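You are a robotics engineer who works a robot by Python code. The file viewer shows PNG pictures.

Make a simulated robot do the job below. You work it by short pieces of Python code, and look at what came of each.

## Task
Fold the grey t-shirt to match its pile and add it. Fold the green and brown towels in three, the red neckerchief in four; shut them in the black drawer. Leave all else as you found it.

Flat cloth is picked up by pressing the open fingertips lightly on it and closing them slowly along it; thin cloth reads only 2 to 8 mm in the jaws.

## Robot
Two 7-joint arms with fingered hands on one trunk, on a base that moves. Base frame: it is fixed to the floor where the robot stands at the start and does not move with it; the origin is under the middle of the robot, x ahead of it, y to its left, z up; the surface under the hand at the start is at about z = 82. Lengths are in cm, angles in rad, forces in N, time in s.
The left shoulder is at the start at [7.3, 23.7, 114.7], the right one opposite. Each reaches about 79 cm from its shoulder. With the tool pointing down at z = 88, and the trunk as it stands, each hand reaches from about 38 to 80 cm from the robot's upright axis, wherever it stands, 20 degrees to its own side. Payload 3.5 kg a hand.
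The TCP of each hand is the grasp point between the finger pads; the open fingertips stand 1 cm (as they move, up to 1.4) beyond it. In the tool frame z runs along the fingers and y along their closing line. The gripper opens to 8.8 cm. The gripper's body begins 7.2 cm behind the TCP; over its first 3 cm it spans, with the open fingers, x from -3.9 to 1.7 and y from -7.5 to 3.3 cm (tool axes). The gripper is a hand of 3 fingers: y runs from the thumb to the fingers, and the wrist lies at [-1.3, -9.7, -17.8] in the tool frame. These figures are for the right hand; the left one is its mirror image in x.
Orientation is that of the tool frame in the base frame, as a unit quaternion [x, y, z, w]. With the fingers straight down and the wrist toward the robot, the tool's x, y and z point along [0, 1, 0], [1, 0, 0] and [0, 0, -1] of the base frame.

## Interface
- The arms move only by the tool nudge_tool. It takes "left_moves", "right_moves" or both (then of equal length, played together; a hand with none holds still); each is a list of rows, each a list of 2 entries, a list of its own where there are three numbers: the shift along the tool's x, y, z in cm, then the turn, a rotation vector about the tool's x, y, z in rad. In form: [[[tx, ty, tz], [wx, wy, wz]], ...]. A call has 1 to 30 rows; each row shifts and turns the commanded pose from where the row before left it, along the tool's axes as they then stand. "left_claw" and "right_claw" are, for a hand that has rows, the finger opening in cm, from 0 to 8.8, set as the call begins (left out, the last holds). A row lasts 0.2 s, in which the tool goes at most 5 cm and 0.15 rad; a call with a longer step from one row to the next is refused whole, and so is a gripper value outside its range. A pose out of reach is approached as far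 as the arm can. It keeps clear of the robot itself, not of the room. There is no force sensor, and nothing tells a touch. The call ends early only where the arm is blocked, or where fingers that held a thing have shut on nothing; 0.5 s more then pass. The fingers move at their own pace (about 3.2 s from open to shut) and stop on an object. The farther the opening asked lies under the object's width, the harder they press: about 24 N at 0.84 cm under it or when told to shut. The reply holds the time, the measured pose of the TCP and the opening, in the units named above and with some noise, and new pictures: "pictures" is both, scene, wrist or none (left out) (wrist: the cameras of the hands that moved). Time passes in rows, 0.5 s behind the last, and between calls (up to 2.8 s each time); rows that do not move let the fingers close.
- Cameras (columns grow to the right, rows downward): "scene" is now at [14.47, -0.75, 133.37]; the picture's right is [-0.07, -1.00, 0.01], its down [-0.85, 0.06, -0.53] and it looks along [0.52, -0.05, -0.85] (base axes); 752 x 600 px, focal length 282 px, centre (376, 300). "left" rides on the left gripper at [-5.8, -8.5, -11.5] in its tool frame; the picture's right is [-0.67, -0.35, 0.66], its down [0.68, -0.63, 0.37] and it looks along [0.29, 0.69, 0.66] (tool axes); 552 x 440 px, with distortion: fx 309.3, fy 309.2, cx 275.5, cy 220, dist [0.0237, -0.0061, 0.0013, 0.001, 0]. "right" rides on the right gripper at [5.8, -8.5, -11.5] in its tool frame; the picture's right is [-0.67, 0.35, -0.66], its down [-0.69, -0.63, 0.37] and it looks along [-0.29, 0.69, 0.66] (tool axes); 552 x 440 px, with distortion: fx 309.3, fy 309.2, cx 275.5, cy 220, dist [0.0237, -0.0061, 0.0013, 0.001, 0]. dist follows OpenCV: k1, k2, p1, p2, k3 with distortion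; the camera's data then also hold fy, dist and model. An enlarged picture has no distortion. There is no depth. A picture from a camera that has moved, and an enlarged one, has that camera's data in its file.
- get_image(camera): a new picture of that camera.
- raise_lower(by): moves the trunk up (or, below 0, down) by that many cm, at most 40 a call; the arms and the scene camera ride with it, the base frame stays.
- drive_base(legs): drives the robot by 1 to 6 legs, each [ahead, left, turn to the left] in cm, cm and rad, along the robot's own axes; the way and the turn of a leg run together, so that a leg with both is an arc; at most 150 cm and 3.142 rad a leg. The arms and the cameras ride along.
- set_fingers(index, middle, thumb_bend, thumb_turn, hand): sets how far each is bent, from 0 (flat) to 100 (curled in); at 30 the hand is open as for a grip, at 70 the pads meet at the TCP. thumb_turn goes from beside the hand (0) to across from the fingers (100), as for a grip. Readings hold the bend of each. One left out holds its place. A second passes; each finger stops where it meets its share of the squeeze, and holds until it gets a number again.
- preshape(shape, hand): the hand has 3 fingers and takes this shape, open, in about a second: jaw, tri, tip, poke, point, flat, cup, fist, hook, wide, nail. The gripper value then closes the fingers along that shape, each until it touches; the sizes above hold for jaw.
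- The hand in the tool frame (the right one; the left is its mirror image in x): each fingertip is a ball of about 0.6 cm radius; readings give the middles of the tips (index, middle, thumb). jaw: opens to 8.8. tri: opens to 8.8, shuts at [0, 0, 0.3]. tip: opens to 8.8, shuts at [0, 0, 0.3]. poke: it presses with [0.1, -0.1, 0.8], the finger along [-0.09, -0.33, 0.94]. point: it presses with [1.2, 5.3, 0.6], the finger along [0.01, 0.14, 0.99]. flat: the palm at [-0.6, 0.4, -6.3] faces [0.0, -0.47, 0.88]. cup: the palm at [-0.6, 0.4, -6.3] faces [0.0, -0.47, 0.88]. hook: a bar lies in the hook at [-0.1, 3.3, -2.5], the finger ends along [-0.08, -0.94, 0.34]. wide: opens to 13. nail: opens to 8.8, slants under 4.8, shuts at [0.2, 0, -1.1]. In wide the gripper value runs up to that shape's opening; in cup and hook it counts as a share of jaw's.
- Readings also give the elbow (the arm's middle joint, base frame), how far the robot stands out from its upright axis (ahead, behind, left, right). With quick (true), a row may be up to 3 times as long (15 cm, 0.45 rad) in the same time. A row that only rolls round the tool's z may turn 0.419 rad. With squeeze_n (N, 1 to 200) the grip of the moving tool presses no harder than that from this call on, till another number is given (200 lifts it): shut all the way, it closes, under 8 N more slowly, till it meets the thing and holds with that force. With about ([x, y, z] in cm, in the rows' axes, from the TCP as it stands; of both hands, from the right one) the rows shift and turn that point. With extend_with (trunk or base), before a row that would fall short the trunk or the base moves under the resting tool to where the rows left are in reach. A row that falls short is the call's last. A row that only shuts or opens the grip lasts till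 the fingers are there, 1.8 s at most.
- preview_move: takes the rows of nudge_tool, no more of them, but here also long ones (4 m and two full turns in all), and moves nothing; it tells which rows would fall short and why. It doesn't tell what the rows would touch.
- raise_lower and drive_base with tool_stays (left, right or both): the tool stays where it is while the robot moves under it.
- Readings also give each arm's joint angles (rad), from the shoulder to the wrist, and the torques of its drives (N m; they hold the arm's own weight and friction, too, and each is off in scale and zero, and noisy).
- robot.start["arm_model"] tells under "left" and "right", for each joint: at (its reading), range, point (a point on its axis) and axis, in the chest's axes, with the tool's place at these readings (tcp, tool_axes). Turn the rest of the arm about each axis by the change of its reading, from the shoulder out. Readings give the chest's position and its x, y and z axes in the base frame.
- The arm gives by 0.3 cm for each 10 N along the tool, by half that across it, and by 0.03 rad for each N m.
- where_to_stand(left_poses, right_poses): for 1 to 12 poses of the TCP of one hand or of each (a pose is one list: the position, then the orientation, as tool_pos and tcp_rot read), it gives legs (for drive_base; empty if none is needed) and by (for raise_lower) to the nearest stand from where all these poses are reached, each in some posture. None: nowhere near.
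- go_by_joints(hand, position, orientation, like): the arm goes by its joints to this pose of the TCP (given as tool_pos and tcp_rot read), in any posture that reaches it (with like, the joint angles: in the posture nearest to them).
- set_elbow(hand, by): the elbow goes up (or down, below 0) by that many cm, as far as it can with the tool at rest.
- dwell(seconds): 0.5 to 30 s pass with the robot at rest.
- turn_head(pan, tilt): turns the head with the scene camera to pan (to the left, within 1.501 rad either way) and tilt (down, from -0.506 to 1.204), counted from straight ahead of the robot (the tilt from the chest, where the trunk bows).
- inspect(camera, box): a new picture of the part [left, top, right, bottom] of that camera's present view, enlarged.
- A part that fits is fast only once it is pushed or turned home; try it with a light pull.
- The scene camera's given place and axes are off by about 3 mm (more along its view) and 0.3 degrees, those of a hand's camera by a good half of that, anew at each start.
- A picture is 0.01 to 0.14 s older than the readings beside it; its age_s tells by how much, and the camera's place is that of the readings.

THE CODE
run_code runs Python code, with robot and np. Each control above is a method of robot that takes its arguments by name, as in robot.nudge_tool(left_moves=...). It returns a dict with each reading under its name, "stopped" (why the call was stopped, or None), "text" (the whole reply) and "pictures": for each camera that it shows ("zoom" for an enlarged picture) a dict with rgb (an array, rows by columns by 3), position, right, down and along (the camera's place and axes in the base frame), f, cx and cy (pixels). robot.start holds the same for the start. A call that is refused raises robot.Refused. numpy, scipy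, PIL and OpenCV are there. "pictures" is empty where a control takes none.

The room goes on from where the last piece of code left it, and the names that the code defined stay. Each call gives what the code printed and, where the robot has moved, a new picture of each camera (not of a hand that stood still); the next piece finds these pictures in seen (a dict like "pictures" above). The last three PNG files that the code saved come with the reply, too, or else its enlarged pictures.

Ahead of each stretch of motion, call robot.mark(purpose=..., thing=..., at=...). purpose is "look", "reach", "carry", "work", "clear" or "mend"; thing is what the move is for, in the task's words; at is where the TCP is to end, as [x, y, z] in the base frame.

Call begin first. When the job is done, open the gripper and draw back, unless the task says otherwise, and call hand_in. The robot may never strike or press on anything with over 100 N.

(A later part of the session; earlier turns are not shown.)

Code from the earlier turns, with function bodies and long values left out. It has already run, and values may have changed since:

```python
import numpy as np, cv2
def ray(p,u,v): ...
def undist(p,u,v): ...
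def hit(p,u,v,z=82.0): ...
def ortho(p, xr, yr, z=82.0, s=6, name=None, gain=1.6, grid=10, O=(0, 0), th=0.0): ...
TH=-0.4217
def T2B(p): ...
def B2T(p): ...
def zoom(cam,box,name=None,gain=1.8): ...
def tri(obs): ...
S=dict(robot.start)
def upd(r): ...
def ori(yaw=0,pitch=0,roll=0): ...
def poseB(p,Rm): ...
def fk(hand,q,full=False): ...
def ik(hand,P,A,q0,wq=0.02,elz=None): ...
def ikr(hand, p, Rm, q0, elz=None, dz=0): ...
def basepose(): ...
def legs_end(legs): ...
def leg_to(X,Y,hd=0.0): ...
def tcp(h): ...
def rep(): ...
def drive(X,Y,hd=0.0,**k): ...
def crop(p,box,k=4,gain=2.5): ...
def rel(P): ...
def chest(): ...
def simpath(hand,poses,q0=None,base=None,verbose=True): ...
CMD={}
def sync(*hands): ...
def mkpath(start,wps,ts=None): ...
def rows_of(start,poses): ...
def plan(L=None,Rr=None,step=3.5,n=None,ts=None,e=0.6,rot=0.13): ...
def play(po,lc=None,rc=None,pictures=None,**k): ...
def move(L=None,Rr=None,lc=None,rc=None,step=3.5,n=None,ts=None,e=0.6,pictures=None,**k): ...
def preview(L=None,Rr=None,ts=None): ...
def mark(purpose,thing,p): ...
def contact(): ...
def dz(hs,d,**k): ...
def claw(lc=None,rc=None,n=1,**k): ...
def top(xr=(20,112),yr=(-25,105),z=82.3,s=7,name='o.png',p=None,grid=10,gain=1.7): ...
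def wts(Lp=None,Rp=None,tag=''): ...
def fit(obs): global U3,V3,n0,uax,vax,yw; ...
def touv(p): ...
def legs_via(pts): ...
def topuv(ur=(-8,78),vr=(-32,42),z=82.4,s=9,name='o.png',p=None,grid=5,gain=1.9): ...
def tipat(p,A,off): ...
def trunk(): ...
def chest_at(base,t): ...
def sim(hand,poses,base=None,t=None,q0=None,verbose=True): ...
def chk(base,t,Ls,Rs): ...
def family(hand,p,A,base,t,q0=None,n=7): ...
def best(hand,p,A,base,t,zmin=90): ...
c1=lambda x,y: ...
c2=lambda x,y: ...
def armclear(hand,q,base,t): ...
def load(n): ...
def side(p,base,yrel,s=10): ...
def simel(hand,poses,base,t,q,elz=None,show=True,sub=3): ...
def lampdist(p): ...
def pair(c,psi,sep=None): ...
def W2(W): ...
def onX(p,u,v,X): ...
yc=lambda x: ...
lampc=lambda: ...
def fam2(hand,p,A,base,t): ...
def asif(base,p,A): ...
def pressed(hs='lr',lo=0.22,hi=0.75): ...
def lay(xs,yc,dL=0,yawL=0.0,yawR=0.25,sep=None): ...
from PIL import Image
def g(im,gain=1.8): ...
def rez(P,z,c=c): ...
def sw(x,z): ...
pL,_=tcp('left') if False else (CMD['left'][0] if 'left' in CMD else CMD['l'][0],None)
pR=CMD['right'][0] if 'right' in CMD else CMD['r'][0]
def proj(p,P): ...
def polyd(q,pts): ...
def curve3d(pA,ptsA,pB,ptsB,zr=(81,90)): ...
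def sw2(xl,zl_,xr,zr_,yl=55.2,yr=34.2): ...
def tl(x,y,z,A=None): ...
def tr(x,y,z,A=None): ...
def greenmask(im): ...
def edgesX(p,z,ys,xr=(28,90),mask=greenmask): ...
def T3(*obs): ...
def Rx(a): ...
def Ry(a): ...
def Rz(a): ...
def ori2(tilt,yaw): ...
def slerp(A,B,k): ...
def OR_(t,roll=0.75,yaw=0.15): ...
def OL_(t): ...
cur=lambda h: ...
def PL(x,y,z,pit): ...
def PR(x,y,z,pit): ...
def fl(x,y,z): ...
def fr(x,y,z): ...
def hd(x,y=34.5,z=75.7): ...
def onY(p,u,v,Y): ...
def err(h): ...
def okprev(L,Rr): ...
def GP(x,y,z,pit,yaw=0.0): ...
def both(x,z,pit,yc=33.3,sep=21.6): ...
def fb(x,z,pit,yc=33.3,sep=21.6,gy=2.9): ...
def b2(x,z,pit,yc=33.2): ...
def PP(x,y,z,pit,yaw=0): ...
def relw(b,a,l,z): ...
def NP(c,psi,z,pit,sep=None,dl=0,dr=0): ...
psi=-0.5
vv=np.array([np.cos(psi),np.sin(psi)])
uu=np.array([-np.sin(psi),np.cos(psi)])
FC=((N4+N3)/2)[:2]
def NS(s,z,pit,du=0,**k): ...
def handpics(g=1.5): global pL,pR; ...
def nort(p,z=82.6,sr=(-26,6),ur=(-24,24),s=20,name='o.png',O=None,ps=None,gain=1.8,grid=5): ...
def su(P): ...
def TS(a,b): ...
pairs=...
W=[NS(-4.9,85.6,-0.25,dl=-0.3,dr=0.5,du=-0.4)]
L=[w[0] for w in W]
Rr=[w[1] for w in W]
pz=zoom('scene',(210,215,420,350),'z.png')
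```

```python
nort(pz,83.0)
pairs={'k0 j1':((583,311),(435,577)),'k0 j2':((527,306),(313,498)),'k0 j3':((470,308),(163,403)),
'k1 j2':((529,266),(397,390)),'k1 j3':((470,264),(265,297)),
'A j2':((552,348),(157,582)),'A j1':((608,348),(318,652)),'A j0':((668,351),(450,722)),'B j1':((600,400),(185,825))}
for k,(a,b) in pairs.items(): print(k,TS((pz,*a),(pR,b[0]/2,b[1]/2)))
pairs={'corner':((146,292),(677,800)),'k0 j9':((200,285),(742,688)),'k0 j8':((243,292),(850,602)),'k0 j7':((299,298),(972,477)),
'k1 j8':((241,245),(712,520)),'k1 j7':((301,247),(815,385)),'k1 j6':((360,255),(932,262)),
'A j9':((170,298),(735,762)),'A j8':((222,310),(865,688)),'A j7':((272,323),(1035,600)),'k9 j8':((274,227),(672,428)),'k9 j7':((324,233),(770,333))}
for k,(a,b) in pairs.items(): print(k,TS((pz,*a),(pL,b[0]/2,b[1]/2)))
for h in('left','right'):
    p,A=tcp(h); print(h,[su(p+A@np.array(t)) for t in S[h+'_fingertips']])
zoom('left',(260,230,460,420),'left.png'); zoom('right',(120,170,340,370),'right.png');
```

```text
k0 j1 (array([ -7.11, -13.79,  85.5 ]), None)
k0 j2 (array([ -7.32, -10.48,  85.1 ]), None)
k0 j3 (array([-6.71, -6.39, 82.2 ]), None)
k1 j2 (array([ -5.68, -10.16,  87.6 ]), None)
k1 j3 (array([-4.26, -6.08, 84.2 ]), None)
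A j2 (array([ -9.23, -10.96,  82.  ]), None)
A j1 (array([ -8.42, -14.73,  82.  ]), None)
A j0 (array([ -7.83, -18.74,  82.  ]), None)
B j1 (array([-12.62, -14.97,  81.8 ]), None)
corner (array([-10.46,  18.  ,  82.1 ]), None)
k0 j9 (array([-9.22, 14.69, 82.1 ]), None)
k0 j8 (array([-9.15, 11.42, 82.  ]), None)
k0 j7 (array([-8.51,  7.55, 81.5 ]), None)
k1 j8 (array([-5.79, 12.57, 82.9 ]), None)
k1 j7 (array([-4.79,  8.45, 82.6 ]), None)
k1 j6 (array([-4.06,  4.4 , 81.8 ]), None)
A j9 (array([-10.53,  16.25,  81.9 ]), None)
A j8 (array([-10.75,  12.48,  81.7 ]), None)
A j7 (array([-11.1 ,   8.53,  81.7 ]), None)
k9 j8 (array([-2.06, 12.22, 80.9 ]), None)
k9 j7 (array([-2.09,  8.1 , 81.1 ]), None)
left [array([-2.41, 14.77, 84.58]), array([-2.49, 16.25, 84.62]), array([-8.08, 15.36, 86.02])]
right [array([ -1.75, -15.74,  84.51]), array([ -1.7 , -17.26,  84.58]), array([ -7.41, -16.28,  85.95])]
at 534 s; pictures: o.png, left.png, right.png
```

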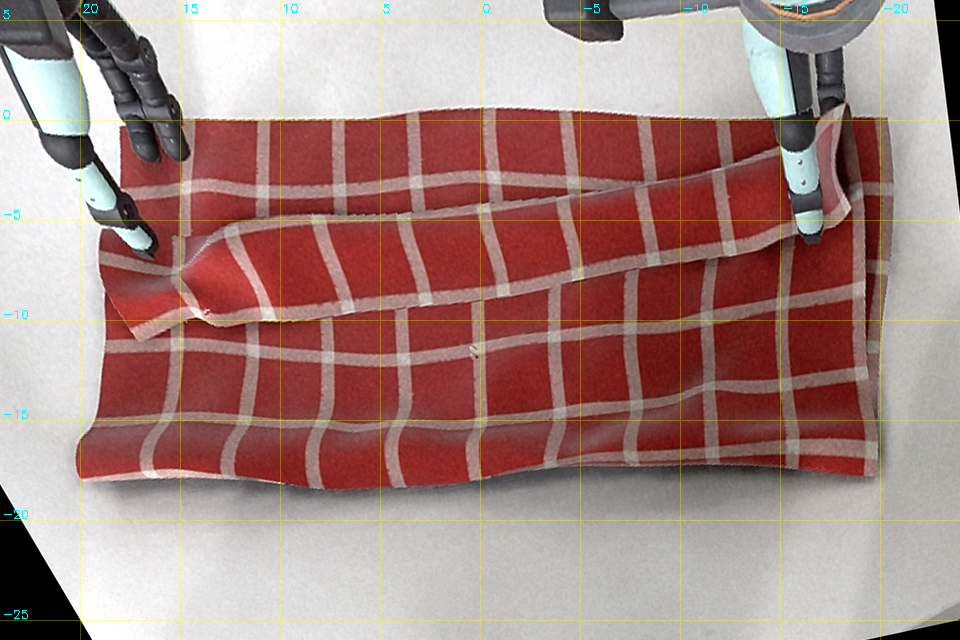

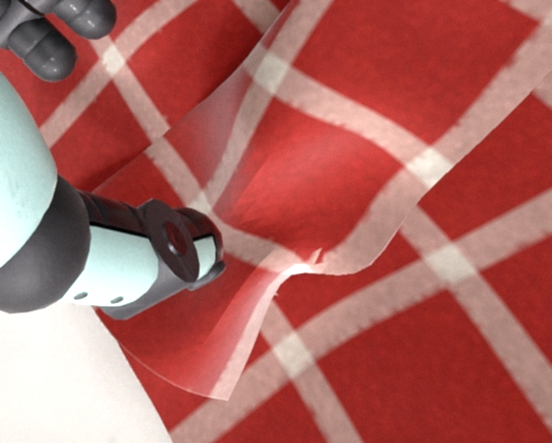

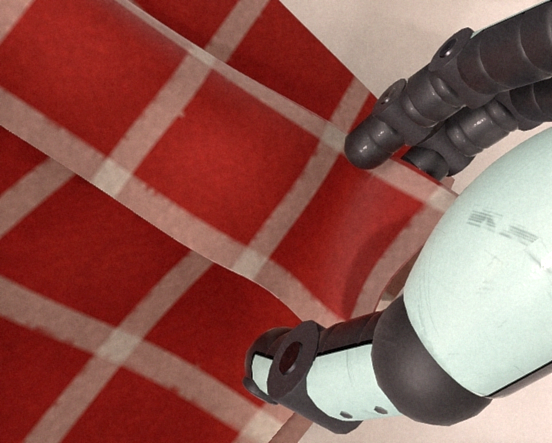

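```python
zs=zoom('scene',(350,250,420,305),'z.png')
zr=zoom('right',(60,160,320,370),'right.png')
zl=zoom('scene',(235,245,305,300),'left.png')
```

```text
at 534 s; pictures: z.png, right.png, left.png
```

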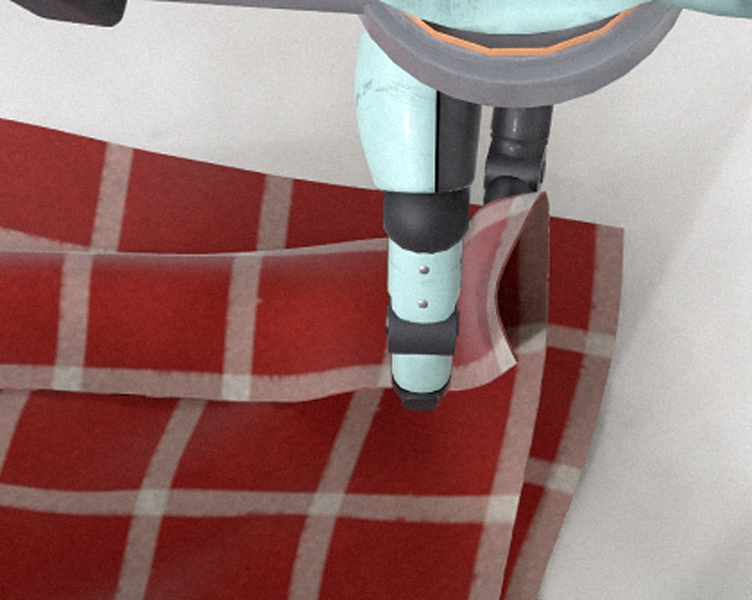

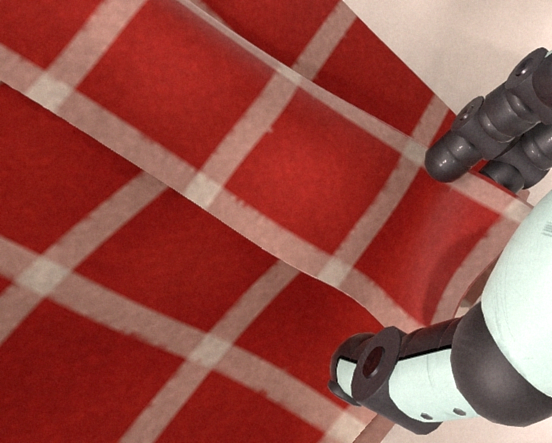

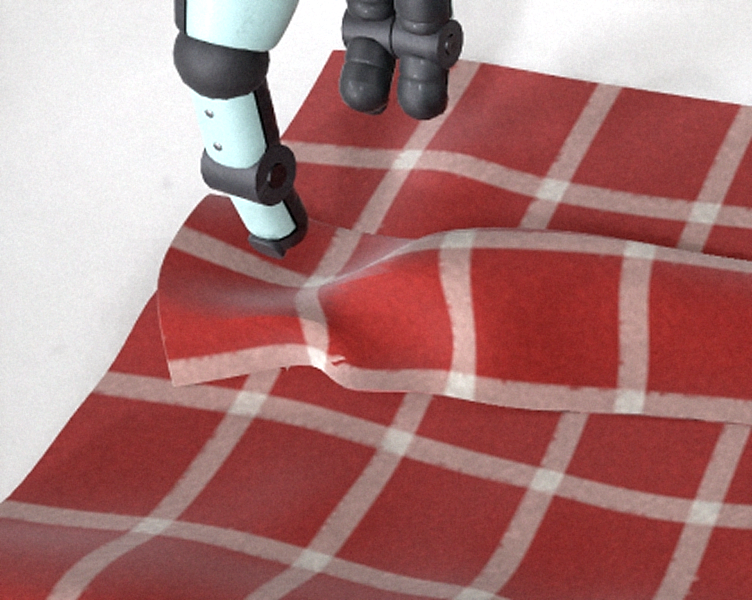

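```python
pairs={'k0 j3':((68,378),(50,93)),'k0 j2':((236,385),(203,188)),'k1 j2':((245,257),(285,75)),'A j2':((150,503),(43,275)),'A j1':((325,505),(208,350)),'A j0':((497,508),(345,415))}
for k,(a,b) in pairs.items():
    print(k,TS((zs,*a),(zr,*b))[0],' | ',[ (su(B2T(hit(zs,*a,z)))[:2]-su(B2T(hit(zr,*b,z)))[:2]).round(2).tolist() for z in(82.5,83.5,84.5)])
print([su(B2T(hit(zr,335,270,z))) for z in (83,84,85)])
print([su(B2T(hit(zs,517,365,z))) for z in (83,84,85)])
print(su(B2T(zs['position'])),su(B2T(zr['position'])))
```

```text
k0 j3 [-6.28 -8.21 82.  ]  |  [[-0.19, -0.55], [-0.71, -0.65], [-1.24, -0.76]]
k0 j2 [ -5.51 -12.12  81.7 ]  |  [[-0.16, -0.56], [-0.66, -0.83], [-1.17, -1.09]]
k1 j2 [ -1.73 -11.53  81.8 ]  |  [[-0.02, -0.4], [-0.38, -0.65], [-0.73, -0.9]]
A j2 [ -9.27 -10.87  81.8 ]  |  [[-0.33, -0.58], [-0.98, -0.79], [-1.64, -1.01]]
A j1 [ -8.37 -14.82  81.6 ]  |  [[-0.32, -0.64], [-0.94, -1.02], [-1.56, -1.39]]
A j0 [ -7.74 -18.69  81.7 ]  |  [[-0.32, -0.58], [-0.9, -1.12], [-1.5, -1.66]]
[array([ -5.4 , -15.59,  83.  ]), array([ -5.68, -15.27,  84.  ]), array([ -5.96, -14.94,  85.  ])]
[array([ -4.48, -18.63,  83.  ]), array([ -5.27, -18.7 ,  84.  ]), array([ -6.06, -18.76,  85.  ])]
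[-47.42 -22.21 137.38] [ -9.89 -10.4   98.9 ]
at 534 s; pictures: none, as the robot has not moved
```

```python
def P3(s,u,z): 
    q=FC+s*vv+u*uu; return np.array([q[0],q[1],z])
def TH_(s,u,z,pit,yaw=0,off=(0,-2.96,0.35)):
    A=ori(psi+yaw,pit); return (tipat(P3(s,u,z),A,off),A)
Rr=[TH_(-7.4,-17.0,84.4,0.03),TH_(-6.7,-17.2,83.55,0.2),TH_(-4.9,-17.1,83.6,0.33),TH_(-2.7,-16.8,84.3,0.35),TH_(0.6,-16.2,84.7,0.35)]
L=[TH_(-8.6,15.4,86.6,-0.1),TH_(-9.6,15.3,86.8,0.05),TH_(-10.6,15.2,86.8,0.15),TH_(-11.5,15.1,86.6,0.25),TH_(-12.3,15,86.2,0.3)]
sim('right',Rr); assert okprev(L,Rr)
mark('work','red neckerchief',Rr[-1][0])
move(L,Rr,step=0.9)
pz=zoom('scene',(210,215,430,350),'z.png'); nort(pz,82.8,sr=(-24,8))
zr=zoom('right',(0,0,400,400),'right.png')
```

```text
r [50.4 11.1 84.8] q [ 1.26  0.47 -1.34  1.46  1.04 -1.62  2.08] err 0.0 0.0 elbow [ 22.  -6. 108.] wrist [ 41.  15. 102.]
r [50.8 10.7 84.5] q [ 1.23  0.47 -1.4   1.51  0.85 -1.65  2.21] err 0.0 0.0 elbow [ 22.  -6. 107.] wrist [ 39.  16. 100.]
r [52.3  9.9 84.9] q [ 1.23  0.45 -1.43  1.48  0.71 -1.65  2.27] err 0.0 0.0 elbow [ 22.  -6. 107.] wrist [39. 16. 99.]
r [54.4  9.2 85.6] q [ 1.26  0.44 -1.44  1.41  0.69 -1.58  2.22] err 0.0 0.0 elbow [ 23.  -5. 108.] wrist [40. 15. 99.]
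r [57.5  8.1 86. ] q [ 1.3   0.4  -1.44  1.24  0.69 -1.44  2.13] err 0.0 0.0 elbow [ 24.  -4. 109.] wrist [44. 14. 99.]
at 540 s; pictures: scene, right, left, z.png, o.png, right.png
```

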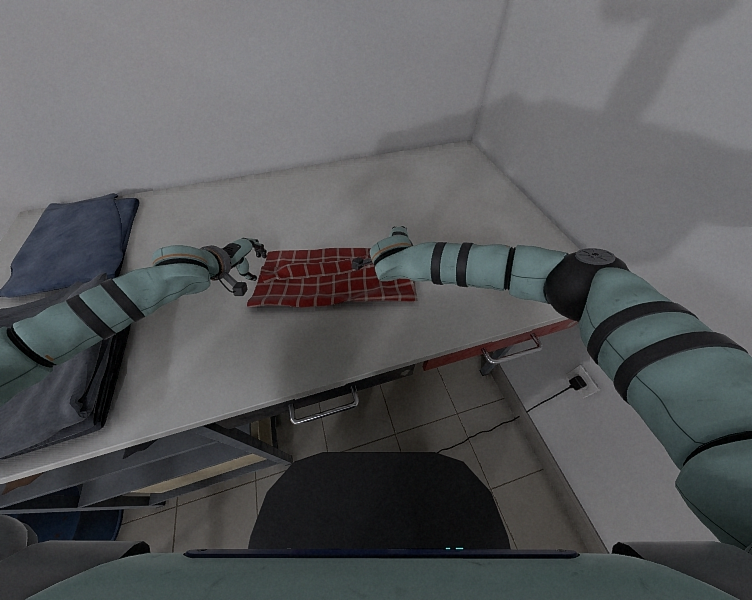

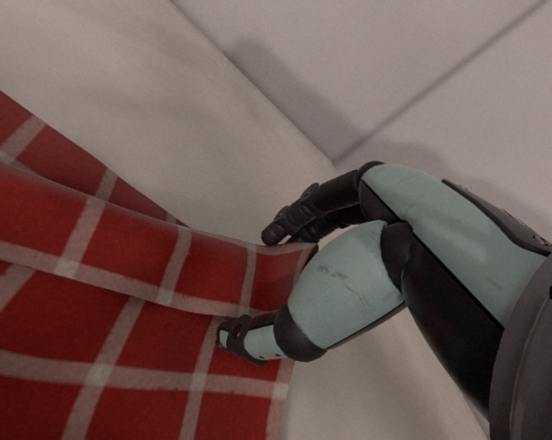

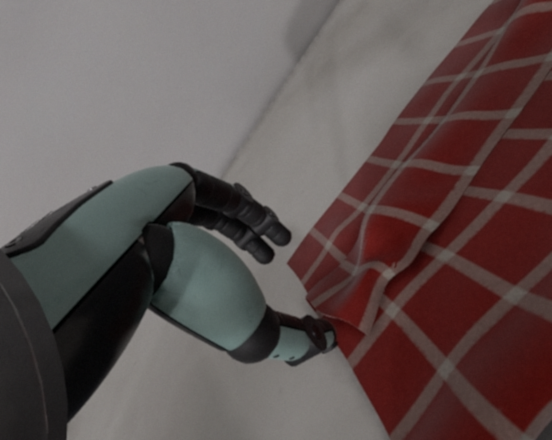

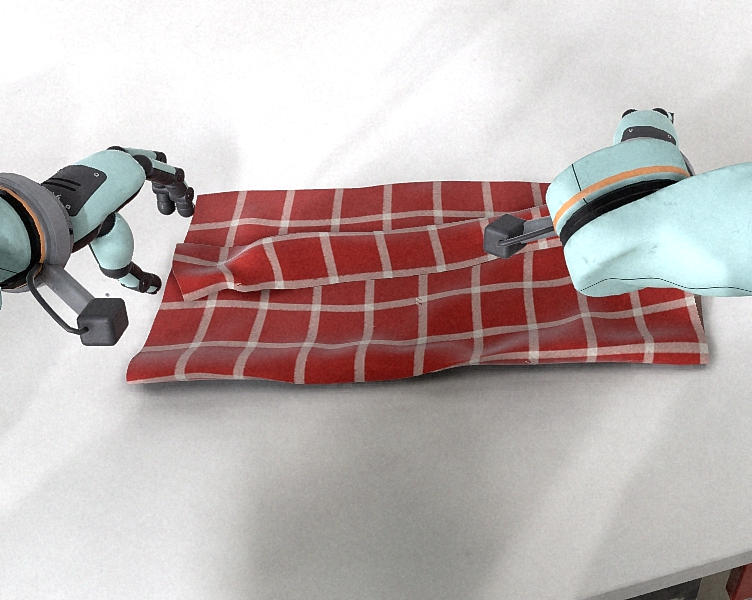

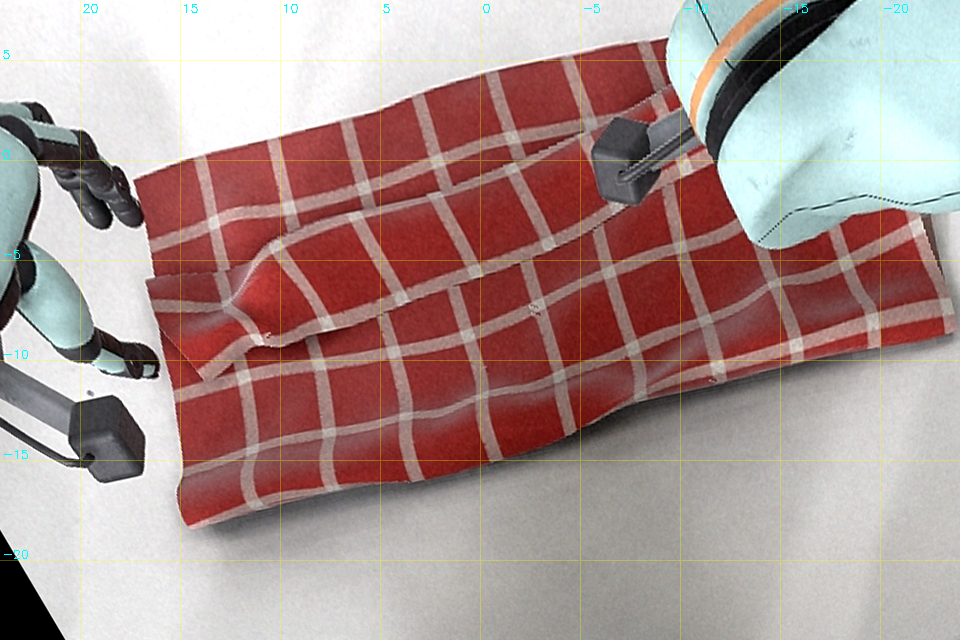

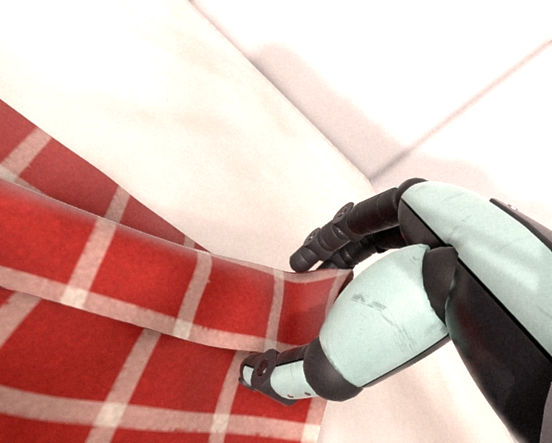

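```python
contact()
zr=zoom('right',(230,190,350,286),'right.png',gain=1.3)
handpics()
zr=zoom('right',(230,190,350,286),'z.png',gain=1.3)
q=proj(pL,T2B(tcp('right')[0])); print(q)
print({k:v for k,v in S.items() if 'right' in k})
```

```text
left dz [-0.06 -0.05  0.05] z 87.46 gap 4.34 tips [[-0.54, 2.91, 0.31], [0.94, 2.83, 0.29], [0.06, -2.94, 0.29]] tq [12.1, 6.88, 6.58, 1.05, -0.08, 0.29, -0.01]
right dz [-0.1  -0.04 -0.  ] z 86.04 gap 4.5 tips [[0.54, 2.88, 0.38], [-0.98, 2.91, 0.3], [0.01, -2.96, 0.36]] tq [19.35, 2.64, 7.44, 0.72, -0.43, -0.23, 0.01]
[ 634.7239618  -194.67329023]
{'right_tool_pos': [55.72, -16.15, 86.04], 'right_tcp_rot': [0.932, 0.316, 0.054, 0.167], 'right_finger_gap': 4.5, 'right_shape': 'jaw', 'right_bend': [49.0, 50.0, 49.0, 100.0], 'right_fingertips': [[0.54, 2.88, 0.38], [-0.98, 2.91, 0.3], [0.01, -2.96, 0.36]], 'right_joint angles': [1.311, 0.426, -1.436, 1.295, 0.695, -1.485, 2.147], 'right_joint torques': [19.35, 2.64, 7.44, 0.72, -0.43, -0.23, 0.01], 'right_elbow': [19.6, -14.0, 108.6], "right joints allow a turn about the tool's z of": [1.047, -2.094], 'right hand out of reach, approached as far as the arm can': 'row 1'}
at 540 s; pictures: left.png, right.png, z.png
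```

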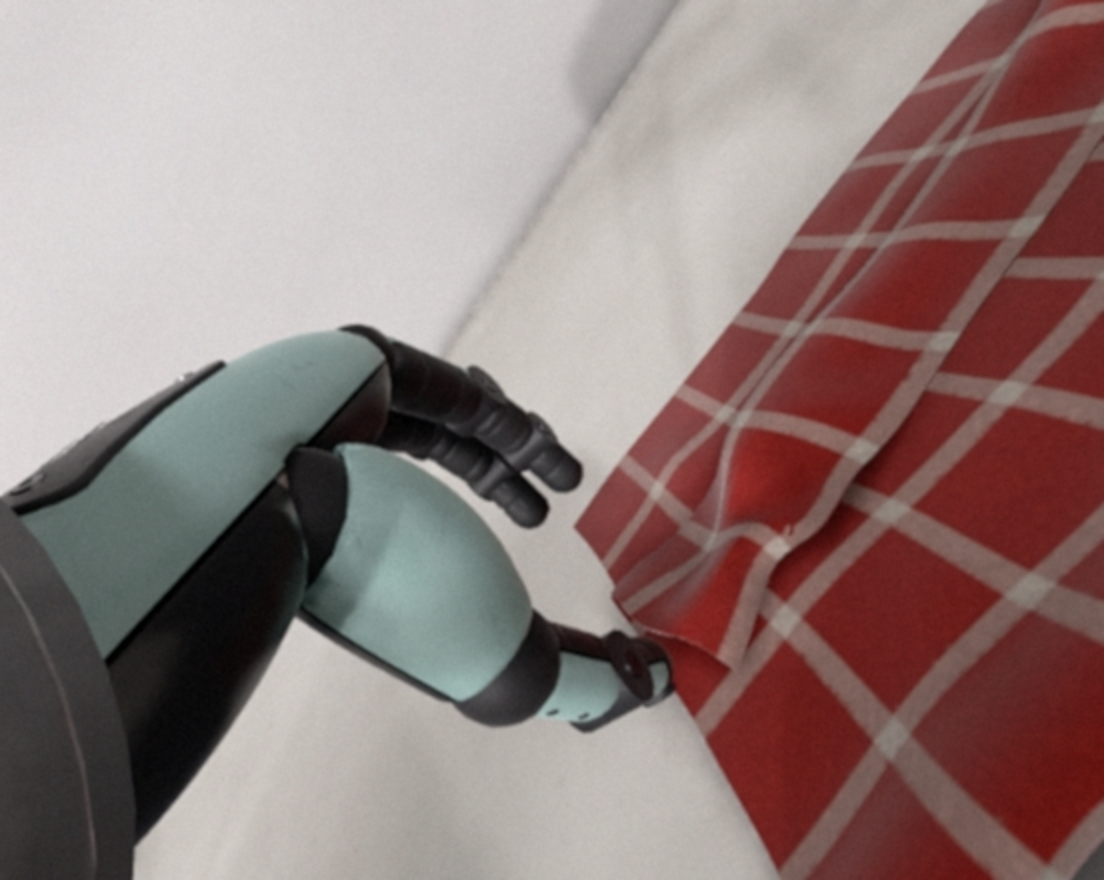

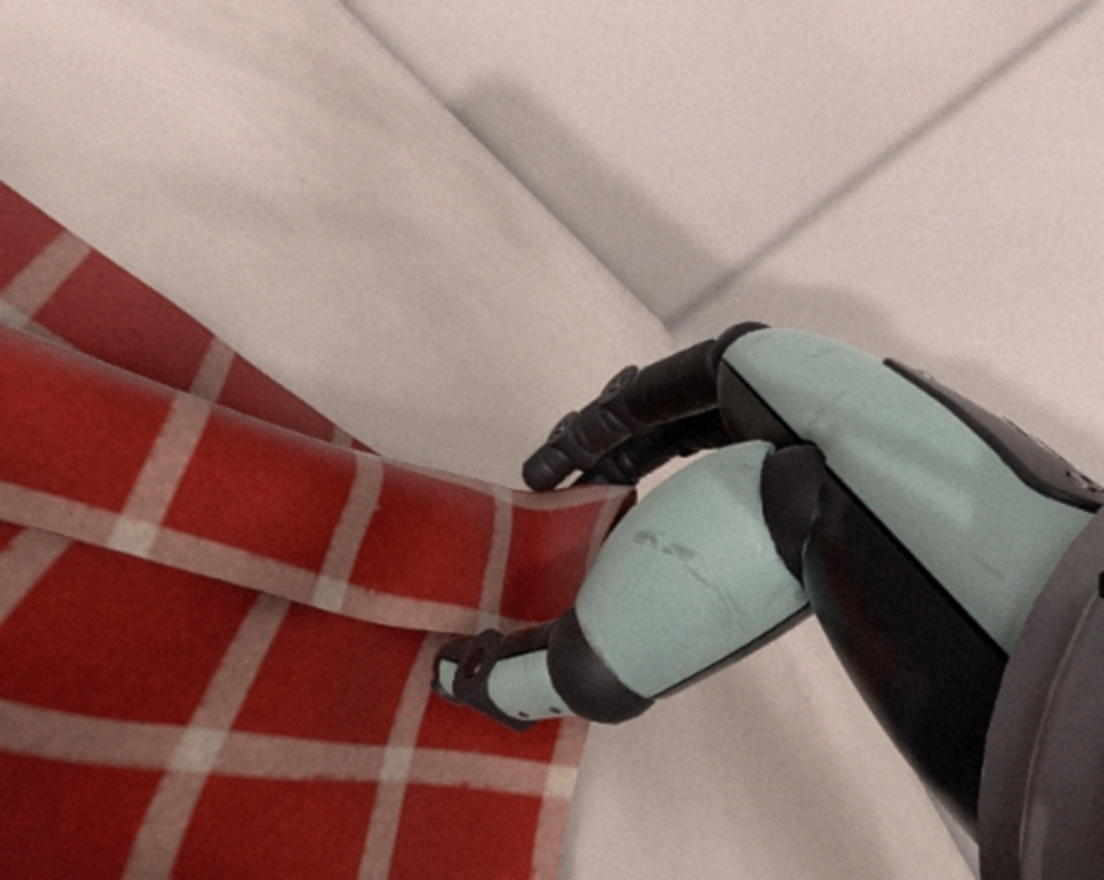

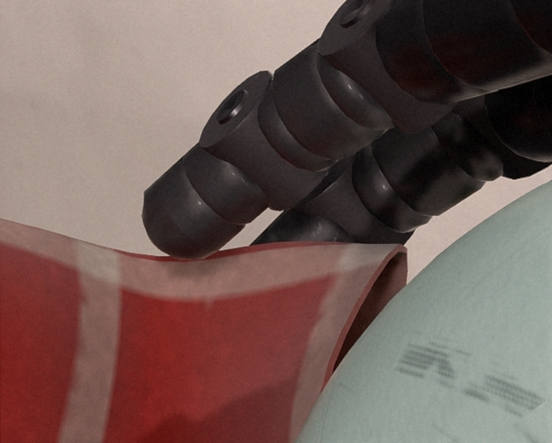

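```python
print([su(B2T(hit(pR,u/2,v/2,82.6))) for u,v in[(395,765),(560,780),(200,750),(590,725)]])
Rr=[TH_(0.2,-16.6,83.6,0.28),TH_(0.1,-16.7,82.75,0.22)]
mark('mend','red neckerchief',Rr[-1][0])
move(None,Rr,step=0.7)
contact()
zr=zoom('right',(120,150,380,380),'right.png',gain=1.5)
```

```text
[array([ -0.59, -16.75,  82.6 ]), array([  1.91, -21.74,  82.6 ]), array([ -2.46, -13.08,  82.6 ]), array([  4.32, -22.82,  82.6 ])]
left dz [-0.05 -0.05  0.05] z 87.46 gap 4.34 tips [[-0.54, 2.91, 0.31], [0.94, 2.83, 0.29], [0.06, -2.94, 0.29]] tq [12.33, 6.72, 6.58, 1.19, -0.08, 0.23, -0.02]
right dz [-0.09  0.01  0.01] z 83.75 gap 4.5 tips [[0.54, 2.88, 0.38], [-0.98, 2.91, 0.3], [0.01, -2.96, 0.36]] tq [18.91, 2.66, 7.07, 0.71, -0.16, -0.14, -0.04]
at 541 s; pictures: scene, right, right.png
```

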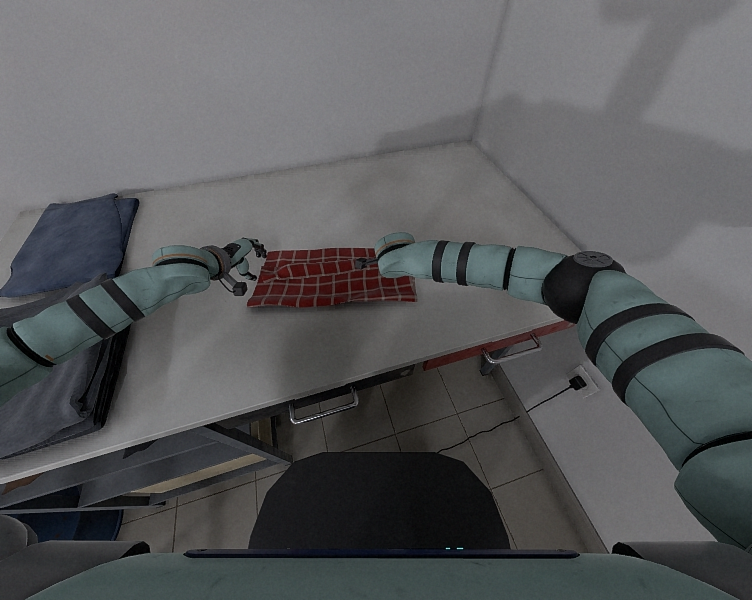

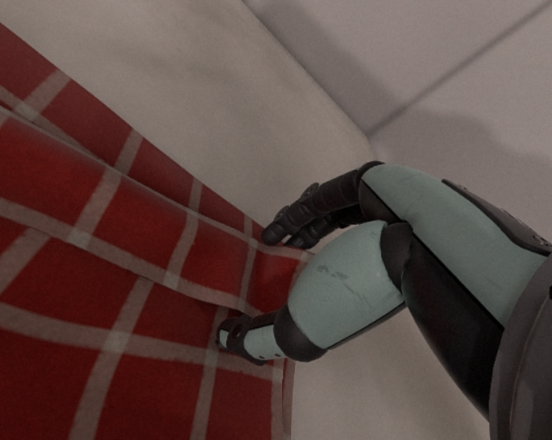

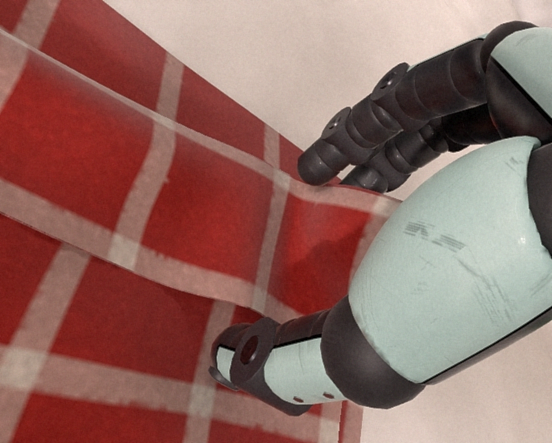

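```python
move(None,[TH_(0.1,-16.7,82.25,0.22)],step=0.3)
contact()
d=tcp('right')[0][2]-CMD['right'][0][2]
if d>0.15:
    upd(robot.set_fingers(index=25,middle=25,hand='right'))
    contact(); print(S['right_bend'])
zr=zoom('right',(120,120,400,380),'right.png',gain=1.5)
```

```text
left dz [-0.15 -0.01  0.09] z 87.5 gap 4.34 tips [[-0.54, 2.91, 0.31], [0.94, 2.83, 0.29], [0.06, -2.94, 0.29]] tq [12.64, 6.58, 6.43, 0.88, -0.03, 0.26, -0.03]
right dz [-0.18  0.02  0.44] z 83.68 gap 4.46 tips [[0.54, 2.88, 0.38], [-0.98, 2.91, 0.3], [-0.01, -2.87, 0.21]] tq [13.7, 1.97, 3.98, -0.4, 0.47, 0.1, -0.12]
left dz [-0.12 -0.03  0.08] z 87.49 gap 4.34 tips [[-0.54, 2.91, 0.31], [0.94, 2.83, 0.29], [0.06, -2.94, 0.29]] tq [12.33, 7.09, 6.61, 1.02, -0.09, 0.22, -0.02]
right dz [-0.16  0.02  0.42] z 83.66 gap 6.82 tips [[0.57, 5.5, 0.02], [-1.01, 5.63, 0.11], [-0.07, -2.79, 0.19]] tq [13.23, 2.29, 3.89, -0.17, 0.34, -0.01, -0.07]
[26.0, 25.0, 56.0, 99.0]
at 543 s; pictures: scene, right, right.png
```

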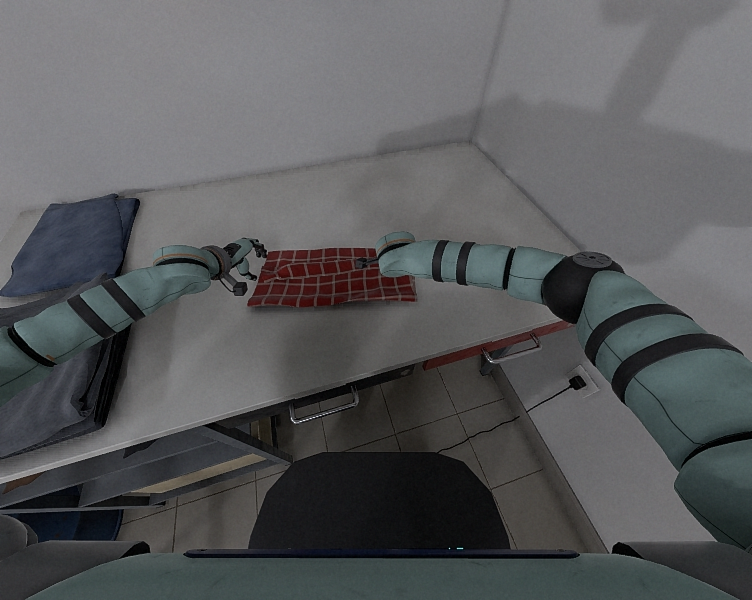

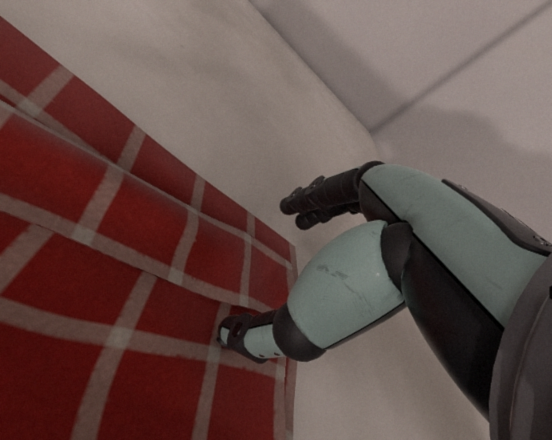

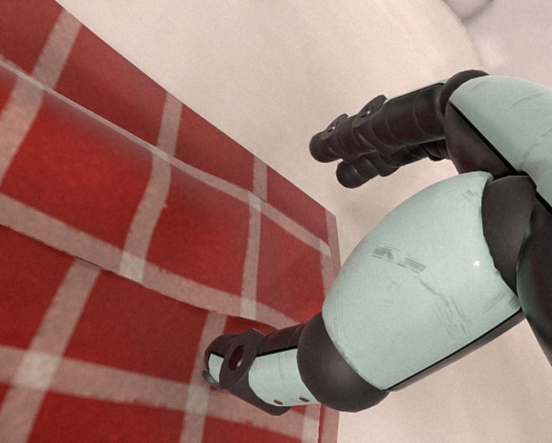

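```python
handpics()
pz=zoom('scene',(230,225,430,325),'z.png')
c4=B2T(hit(pL,577/2,526/2,82.2)); c3=B2T(hit(pR,296,248,82.2)); print(c4,c3,np.linalg.norm(c4-c3))
FC=((c4+c3)/2)[:2]; psi=np.arctan2(*(c4-c3)[[1,0]])-np.pi/2; vv=np.array([np.cos(psi),np.sin(psi)]); uu=np.array([-np.sin(psi),np.cos(psi)]); print(FC,psi)
a=nort(pz,82.6,sr=(-22,5),name=None); b=nort(pR,82.6,sr=(-22,5),name=None); c=nort(pL,82.6,sr=(-22,5),name=None,gain=1.5)
Image.fromarray(a).save('o.png'); Image.fromarray(b).save('right.png'); Image.fromarray(c).save('left.png')
for h in('left','right'):
    p,A=tcp(h); print(h,[su(p+A@np.array(t)) for t in S[h+'_fingertips']])
```

```text
[70.37852466 40.32085729 82.2       ] [61.41399616  2.18210234 82.2       ] 39.17814953099672
[65.89626041 21.25147981] -0.23085969465748657
left [array([-6.69, 17.44, 88.06]), array([-6.37, 18.89, 88.05]), array([-11.91,  19.52,  86.34])]
right [array([ -0.42, -15.96,  84.83]), array([ -0.69, -17.52,  84.77]), array([ -8.36, -14.47,  82.87])]
at 543 s; pictures: o.png, right.png, left.png
```

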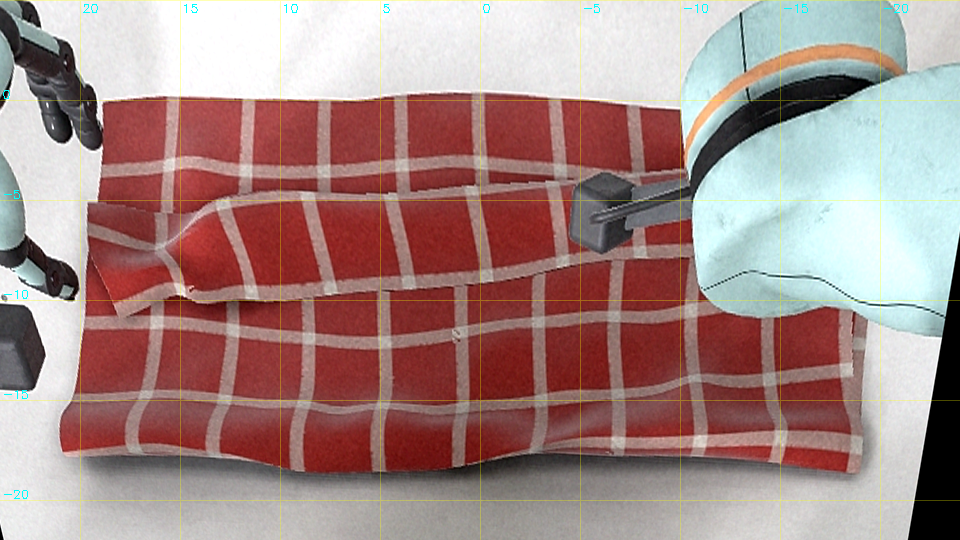

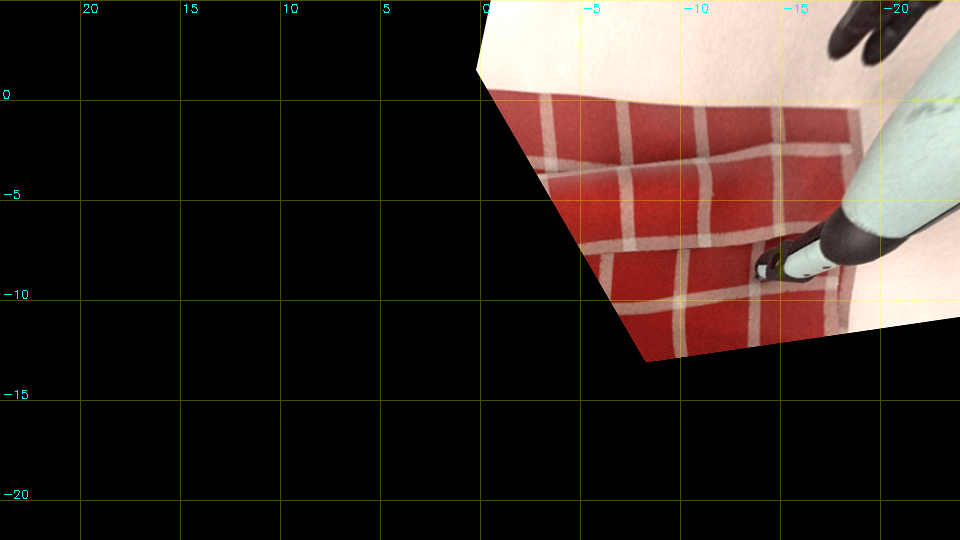

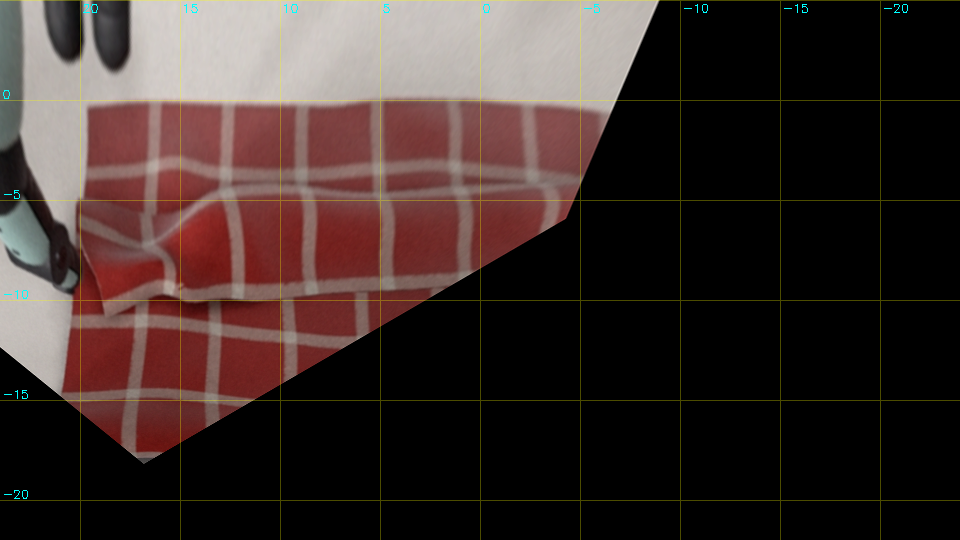

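```python
def offs(g):
    yt=-np.interp(g,[0,4.5,8.8],[0.7,2.96,5.0]); zt=np.polyval(np.polyfit([0,4.5,8.8],[0.3,0.33,0.1],2),g)
    yf=np.interp(g,[0,4.5,8.8],[0.6,2.88,4.95]); zf=np.polyval(np.polyfit([0,4.5,8.8],[0.3,0.33,0.25],2),g)
    return yt,zt,yf,zf
def SP(s,u,z,g,dlt=0.33,yaw=0):
    yt,zt,yf,zf=offs(g); pit=np.arcsin((dlt+zf-zt)/(yf-yt)); return TH_(s,u,z,pit,yaw,(0,yt,zt))
def tipsu():
    for h in('left','right'):
        p,A=tcp(h); print(h,'dz',round(p[2]-CMD[h][0][2],2),'gap',S[h+'_finger_gap'],[su(p+A@np.array(t)).tolist() for t in S[h+'_fingertips']])
# lift right thumb first (straight up), then both to hover
p0,A0=CMD['right']
L=[SP(-11.5,12.2,86.2,1.4),SP(-11.4,12.0,85.0,1.4)]
Rr=[(p0+[0,0,2.6],A0),SP(-8.7,-12,85.0,1.4)]
assert okprev(L,Rr)
mark('mend','red neckerchief',SP(-8.7,-12,82.7,1.4)[0])
move(None,[(p0+[0,0,2.0],A0)],step=1.0)
move(L,[SP(-8.7,-12.5,85.6,1.4),SP(-8.7,-12,85.0,1.4)],lc=1.4,rc=1.4,n=11)
move([SP(-11.4,12,82.65,1.4)],[SP(-8.7,-12,82.65,1.4)],step=0.6)
tipsu(); handpics()
```

```text
left dz 0.09 gap 1.21 [[-8.8, 11.4, 83.13], [-8.78, 12.8, 83.06], [-11.47, 11.95, 82.81]]
right dz 0.06 gap 1.49 [[-6.09, -11.64, 83.02], [-6.15, -12.98, 83.08], [-8.75, -12.06, 82.88]]
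at 548 s; pictures: scene, right, left, left.png, right.png
```

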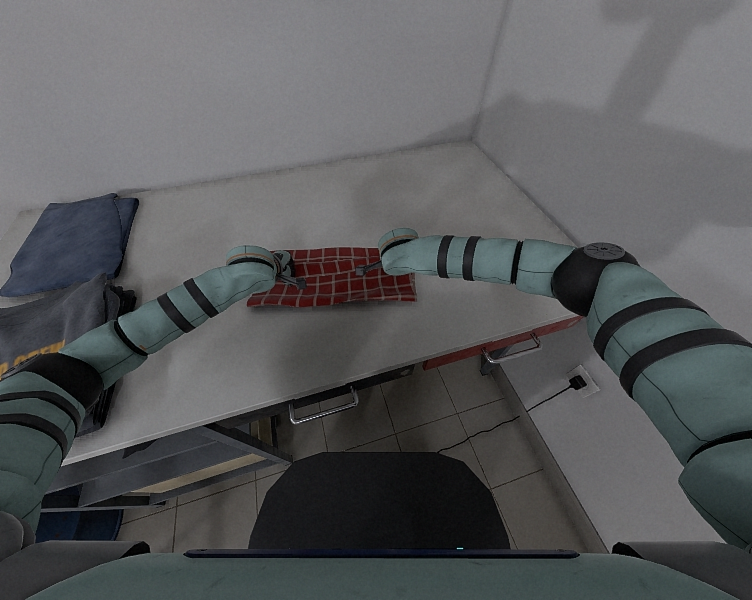

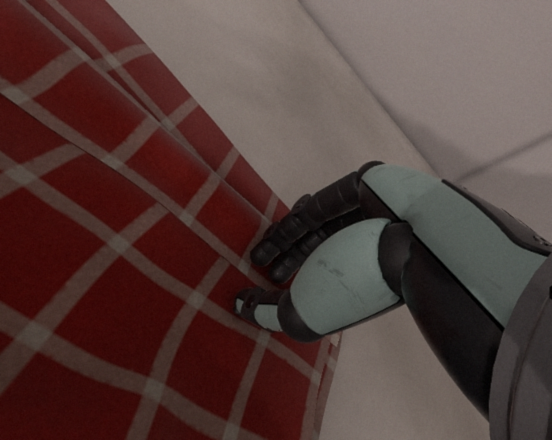

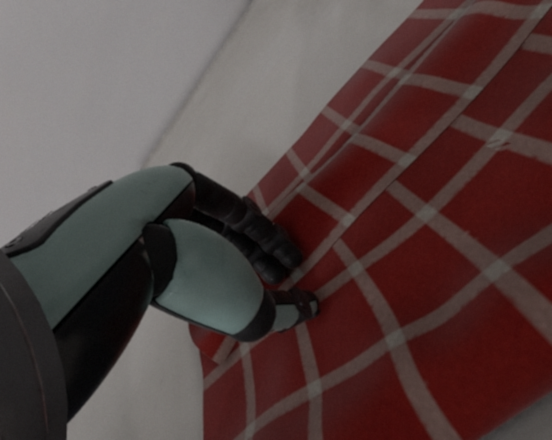

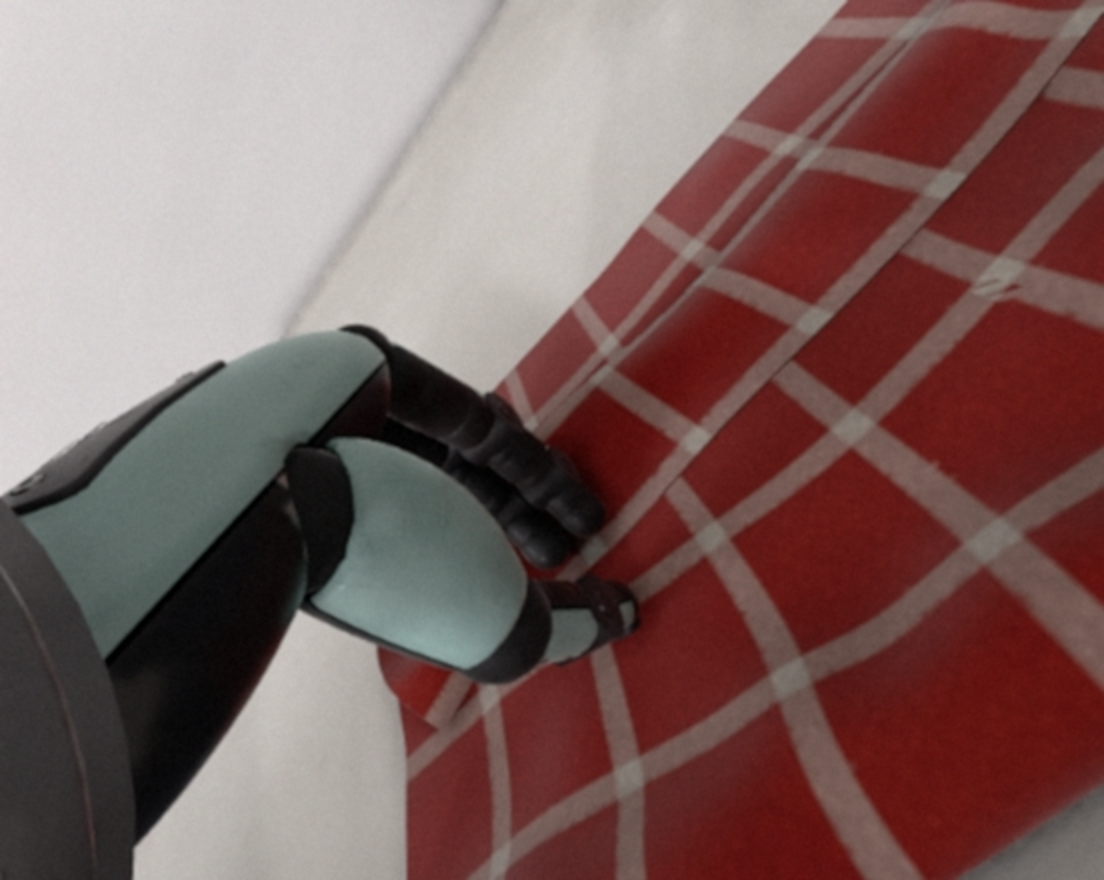

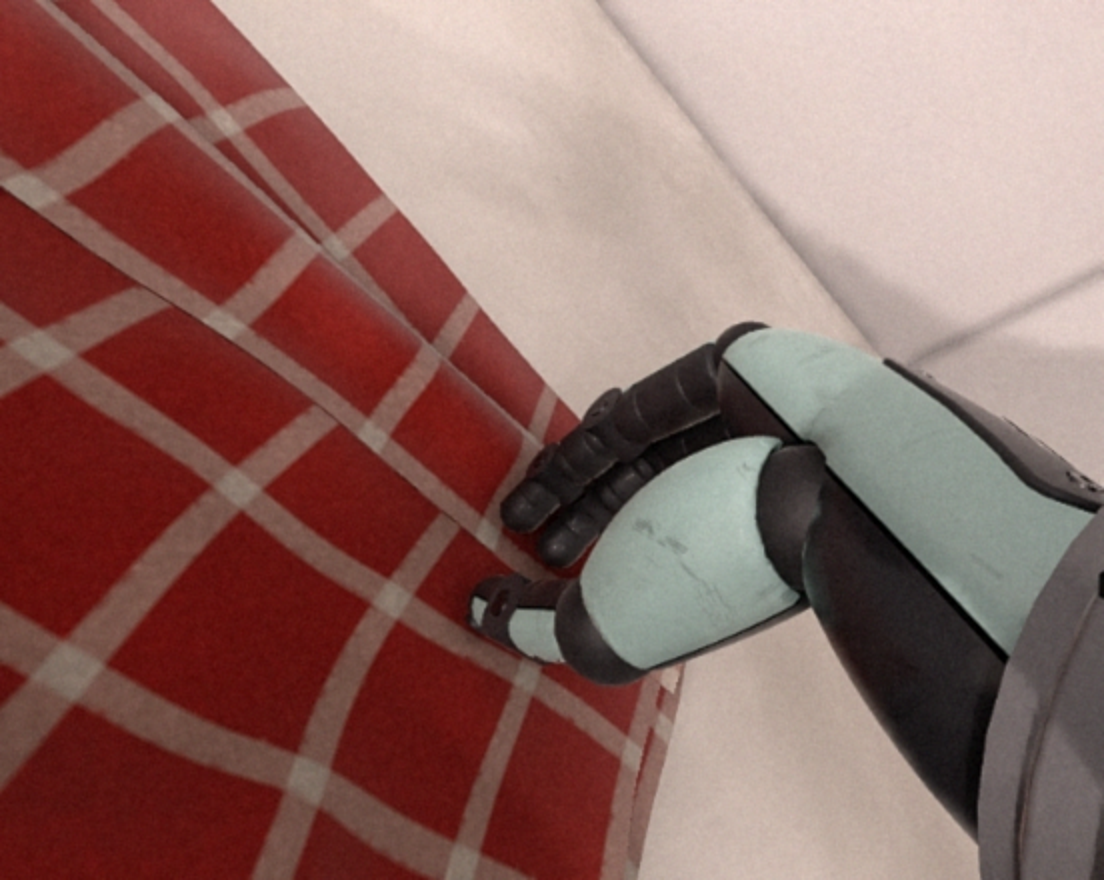

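```python
G=np.linspace(1.4,8.8,14)[1:]
po={'left':[SP(-11.4,12,82.62,g,0.36) for g in G],'right':[SP(-8.7,-12,82.62,g,0.36) for g in G]}
mark('work','red neckerchief',po['left'][-1][0])
play(po,8.8,8.8)
tipsu(); handpics(); pz=zoom('scene',(230,225,430,325),'z.png')
```

```text
left dz 0.06 gap 8.06 [[-1.64, 11.49, 83.13], [-1.56, 13.03, 82.92], [-11.63, 12.07, 82.7]]
right dz 0.08 gap 8.71 [[1.08, -11.64, 83.11], [1.1, -13.13, 82.96], [-8.87, -12.11, 82.75]]
at 553 s; pictures: scene, right, left, left.png, right.png, z.png
```

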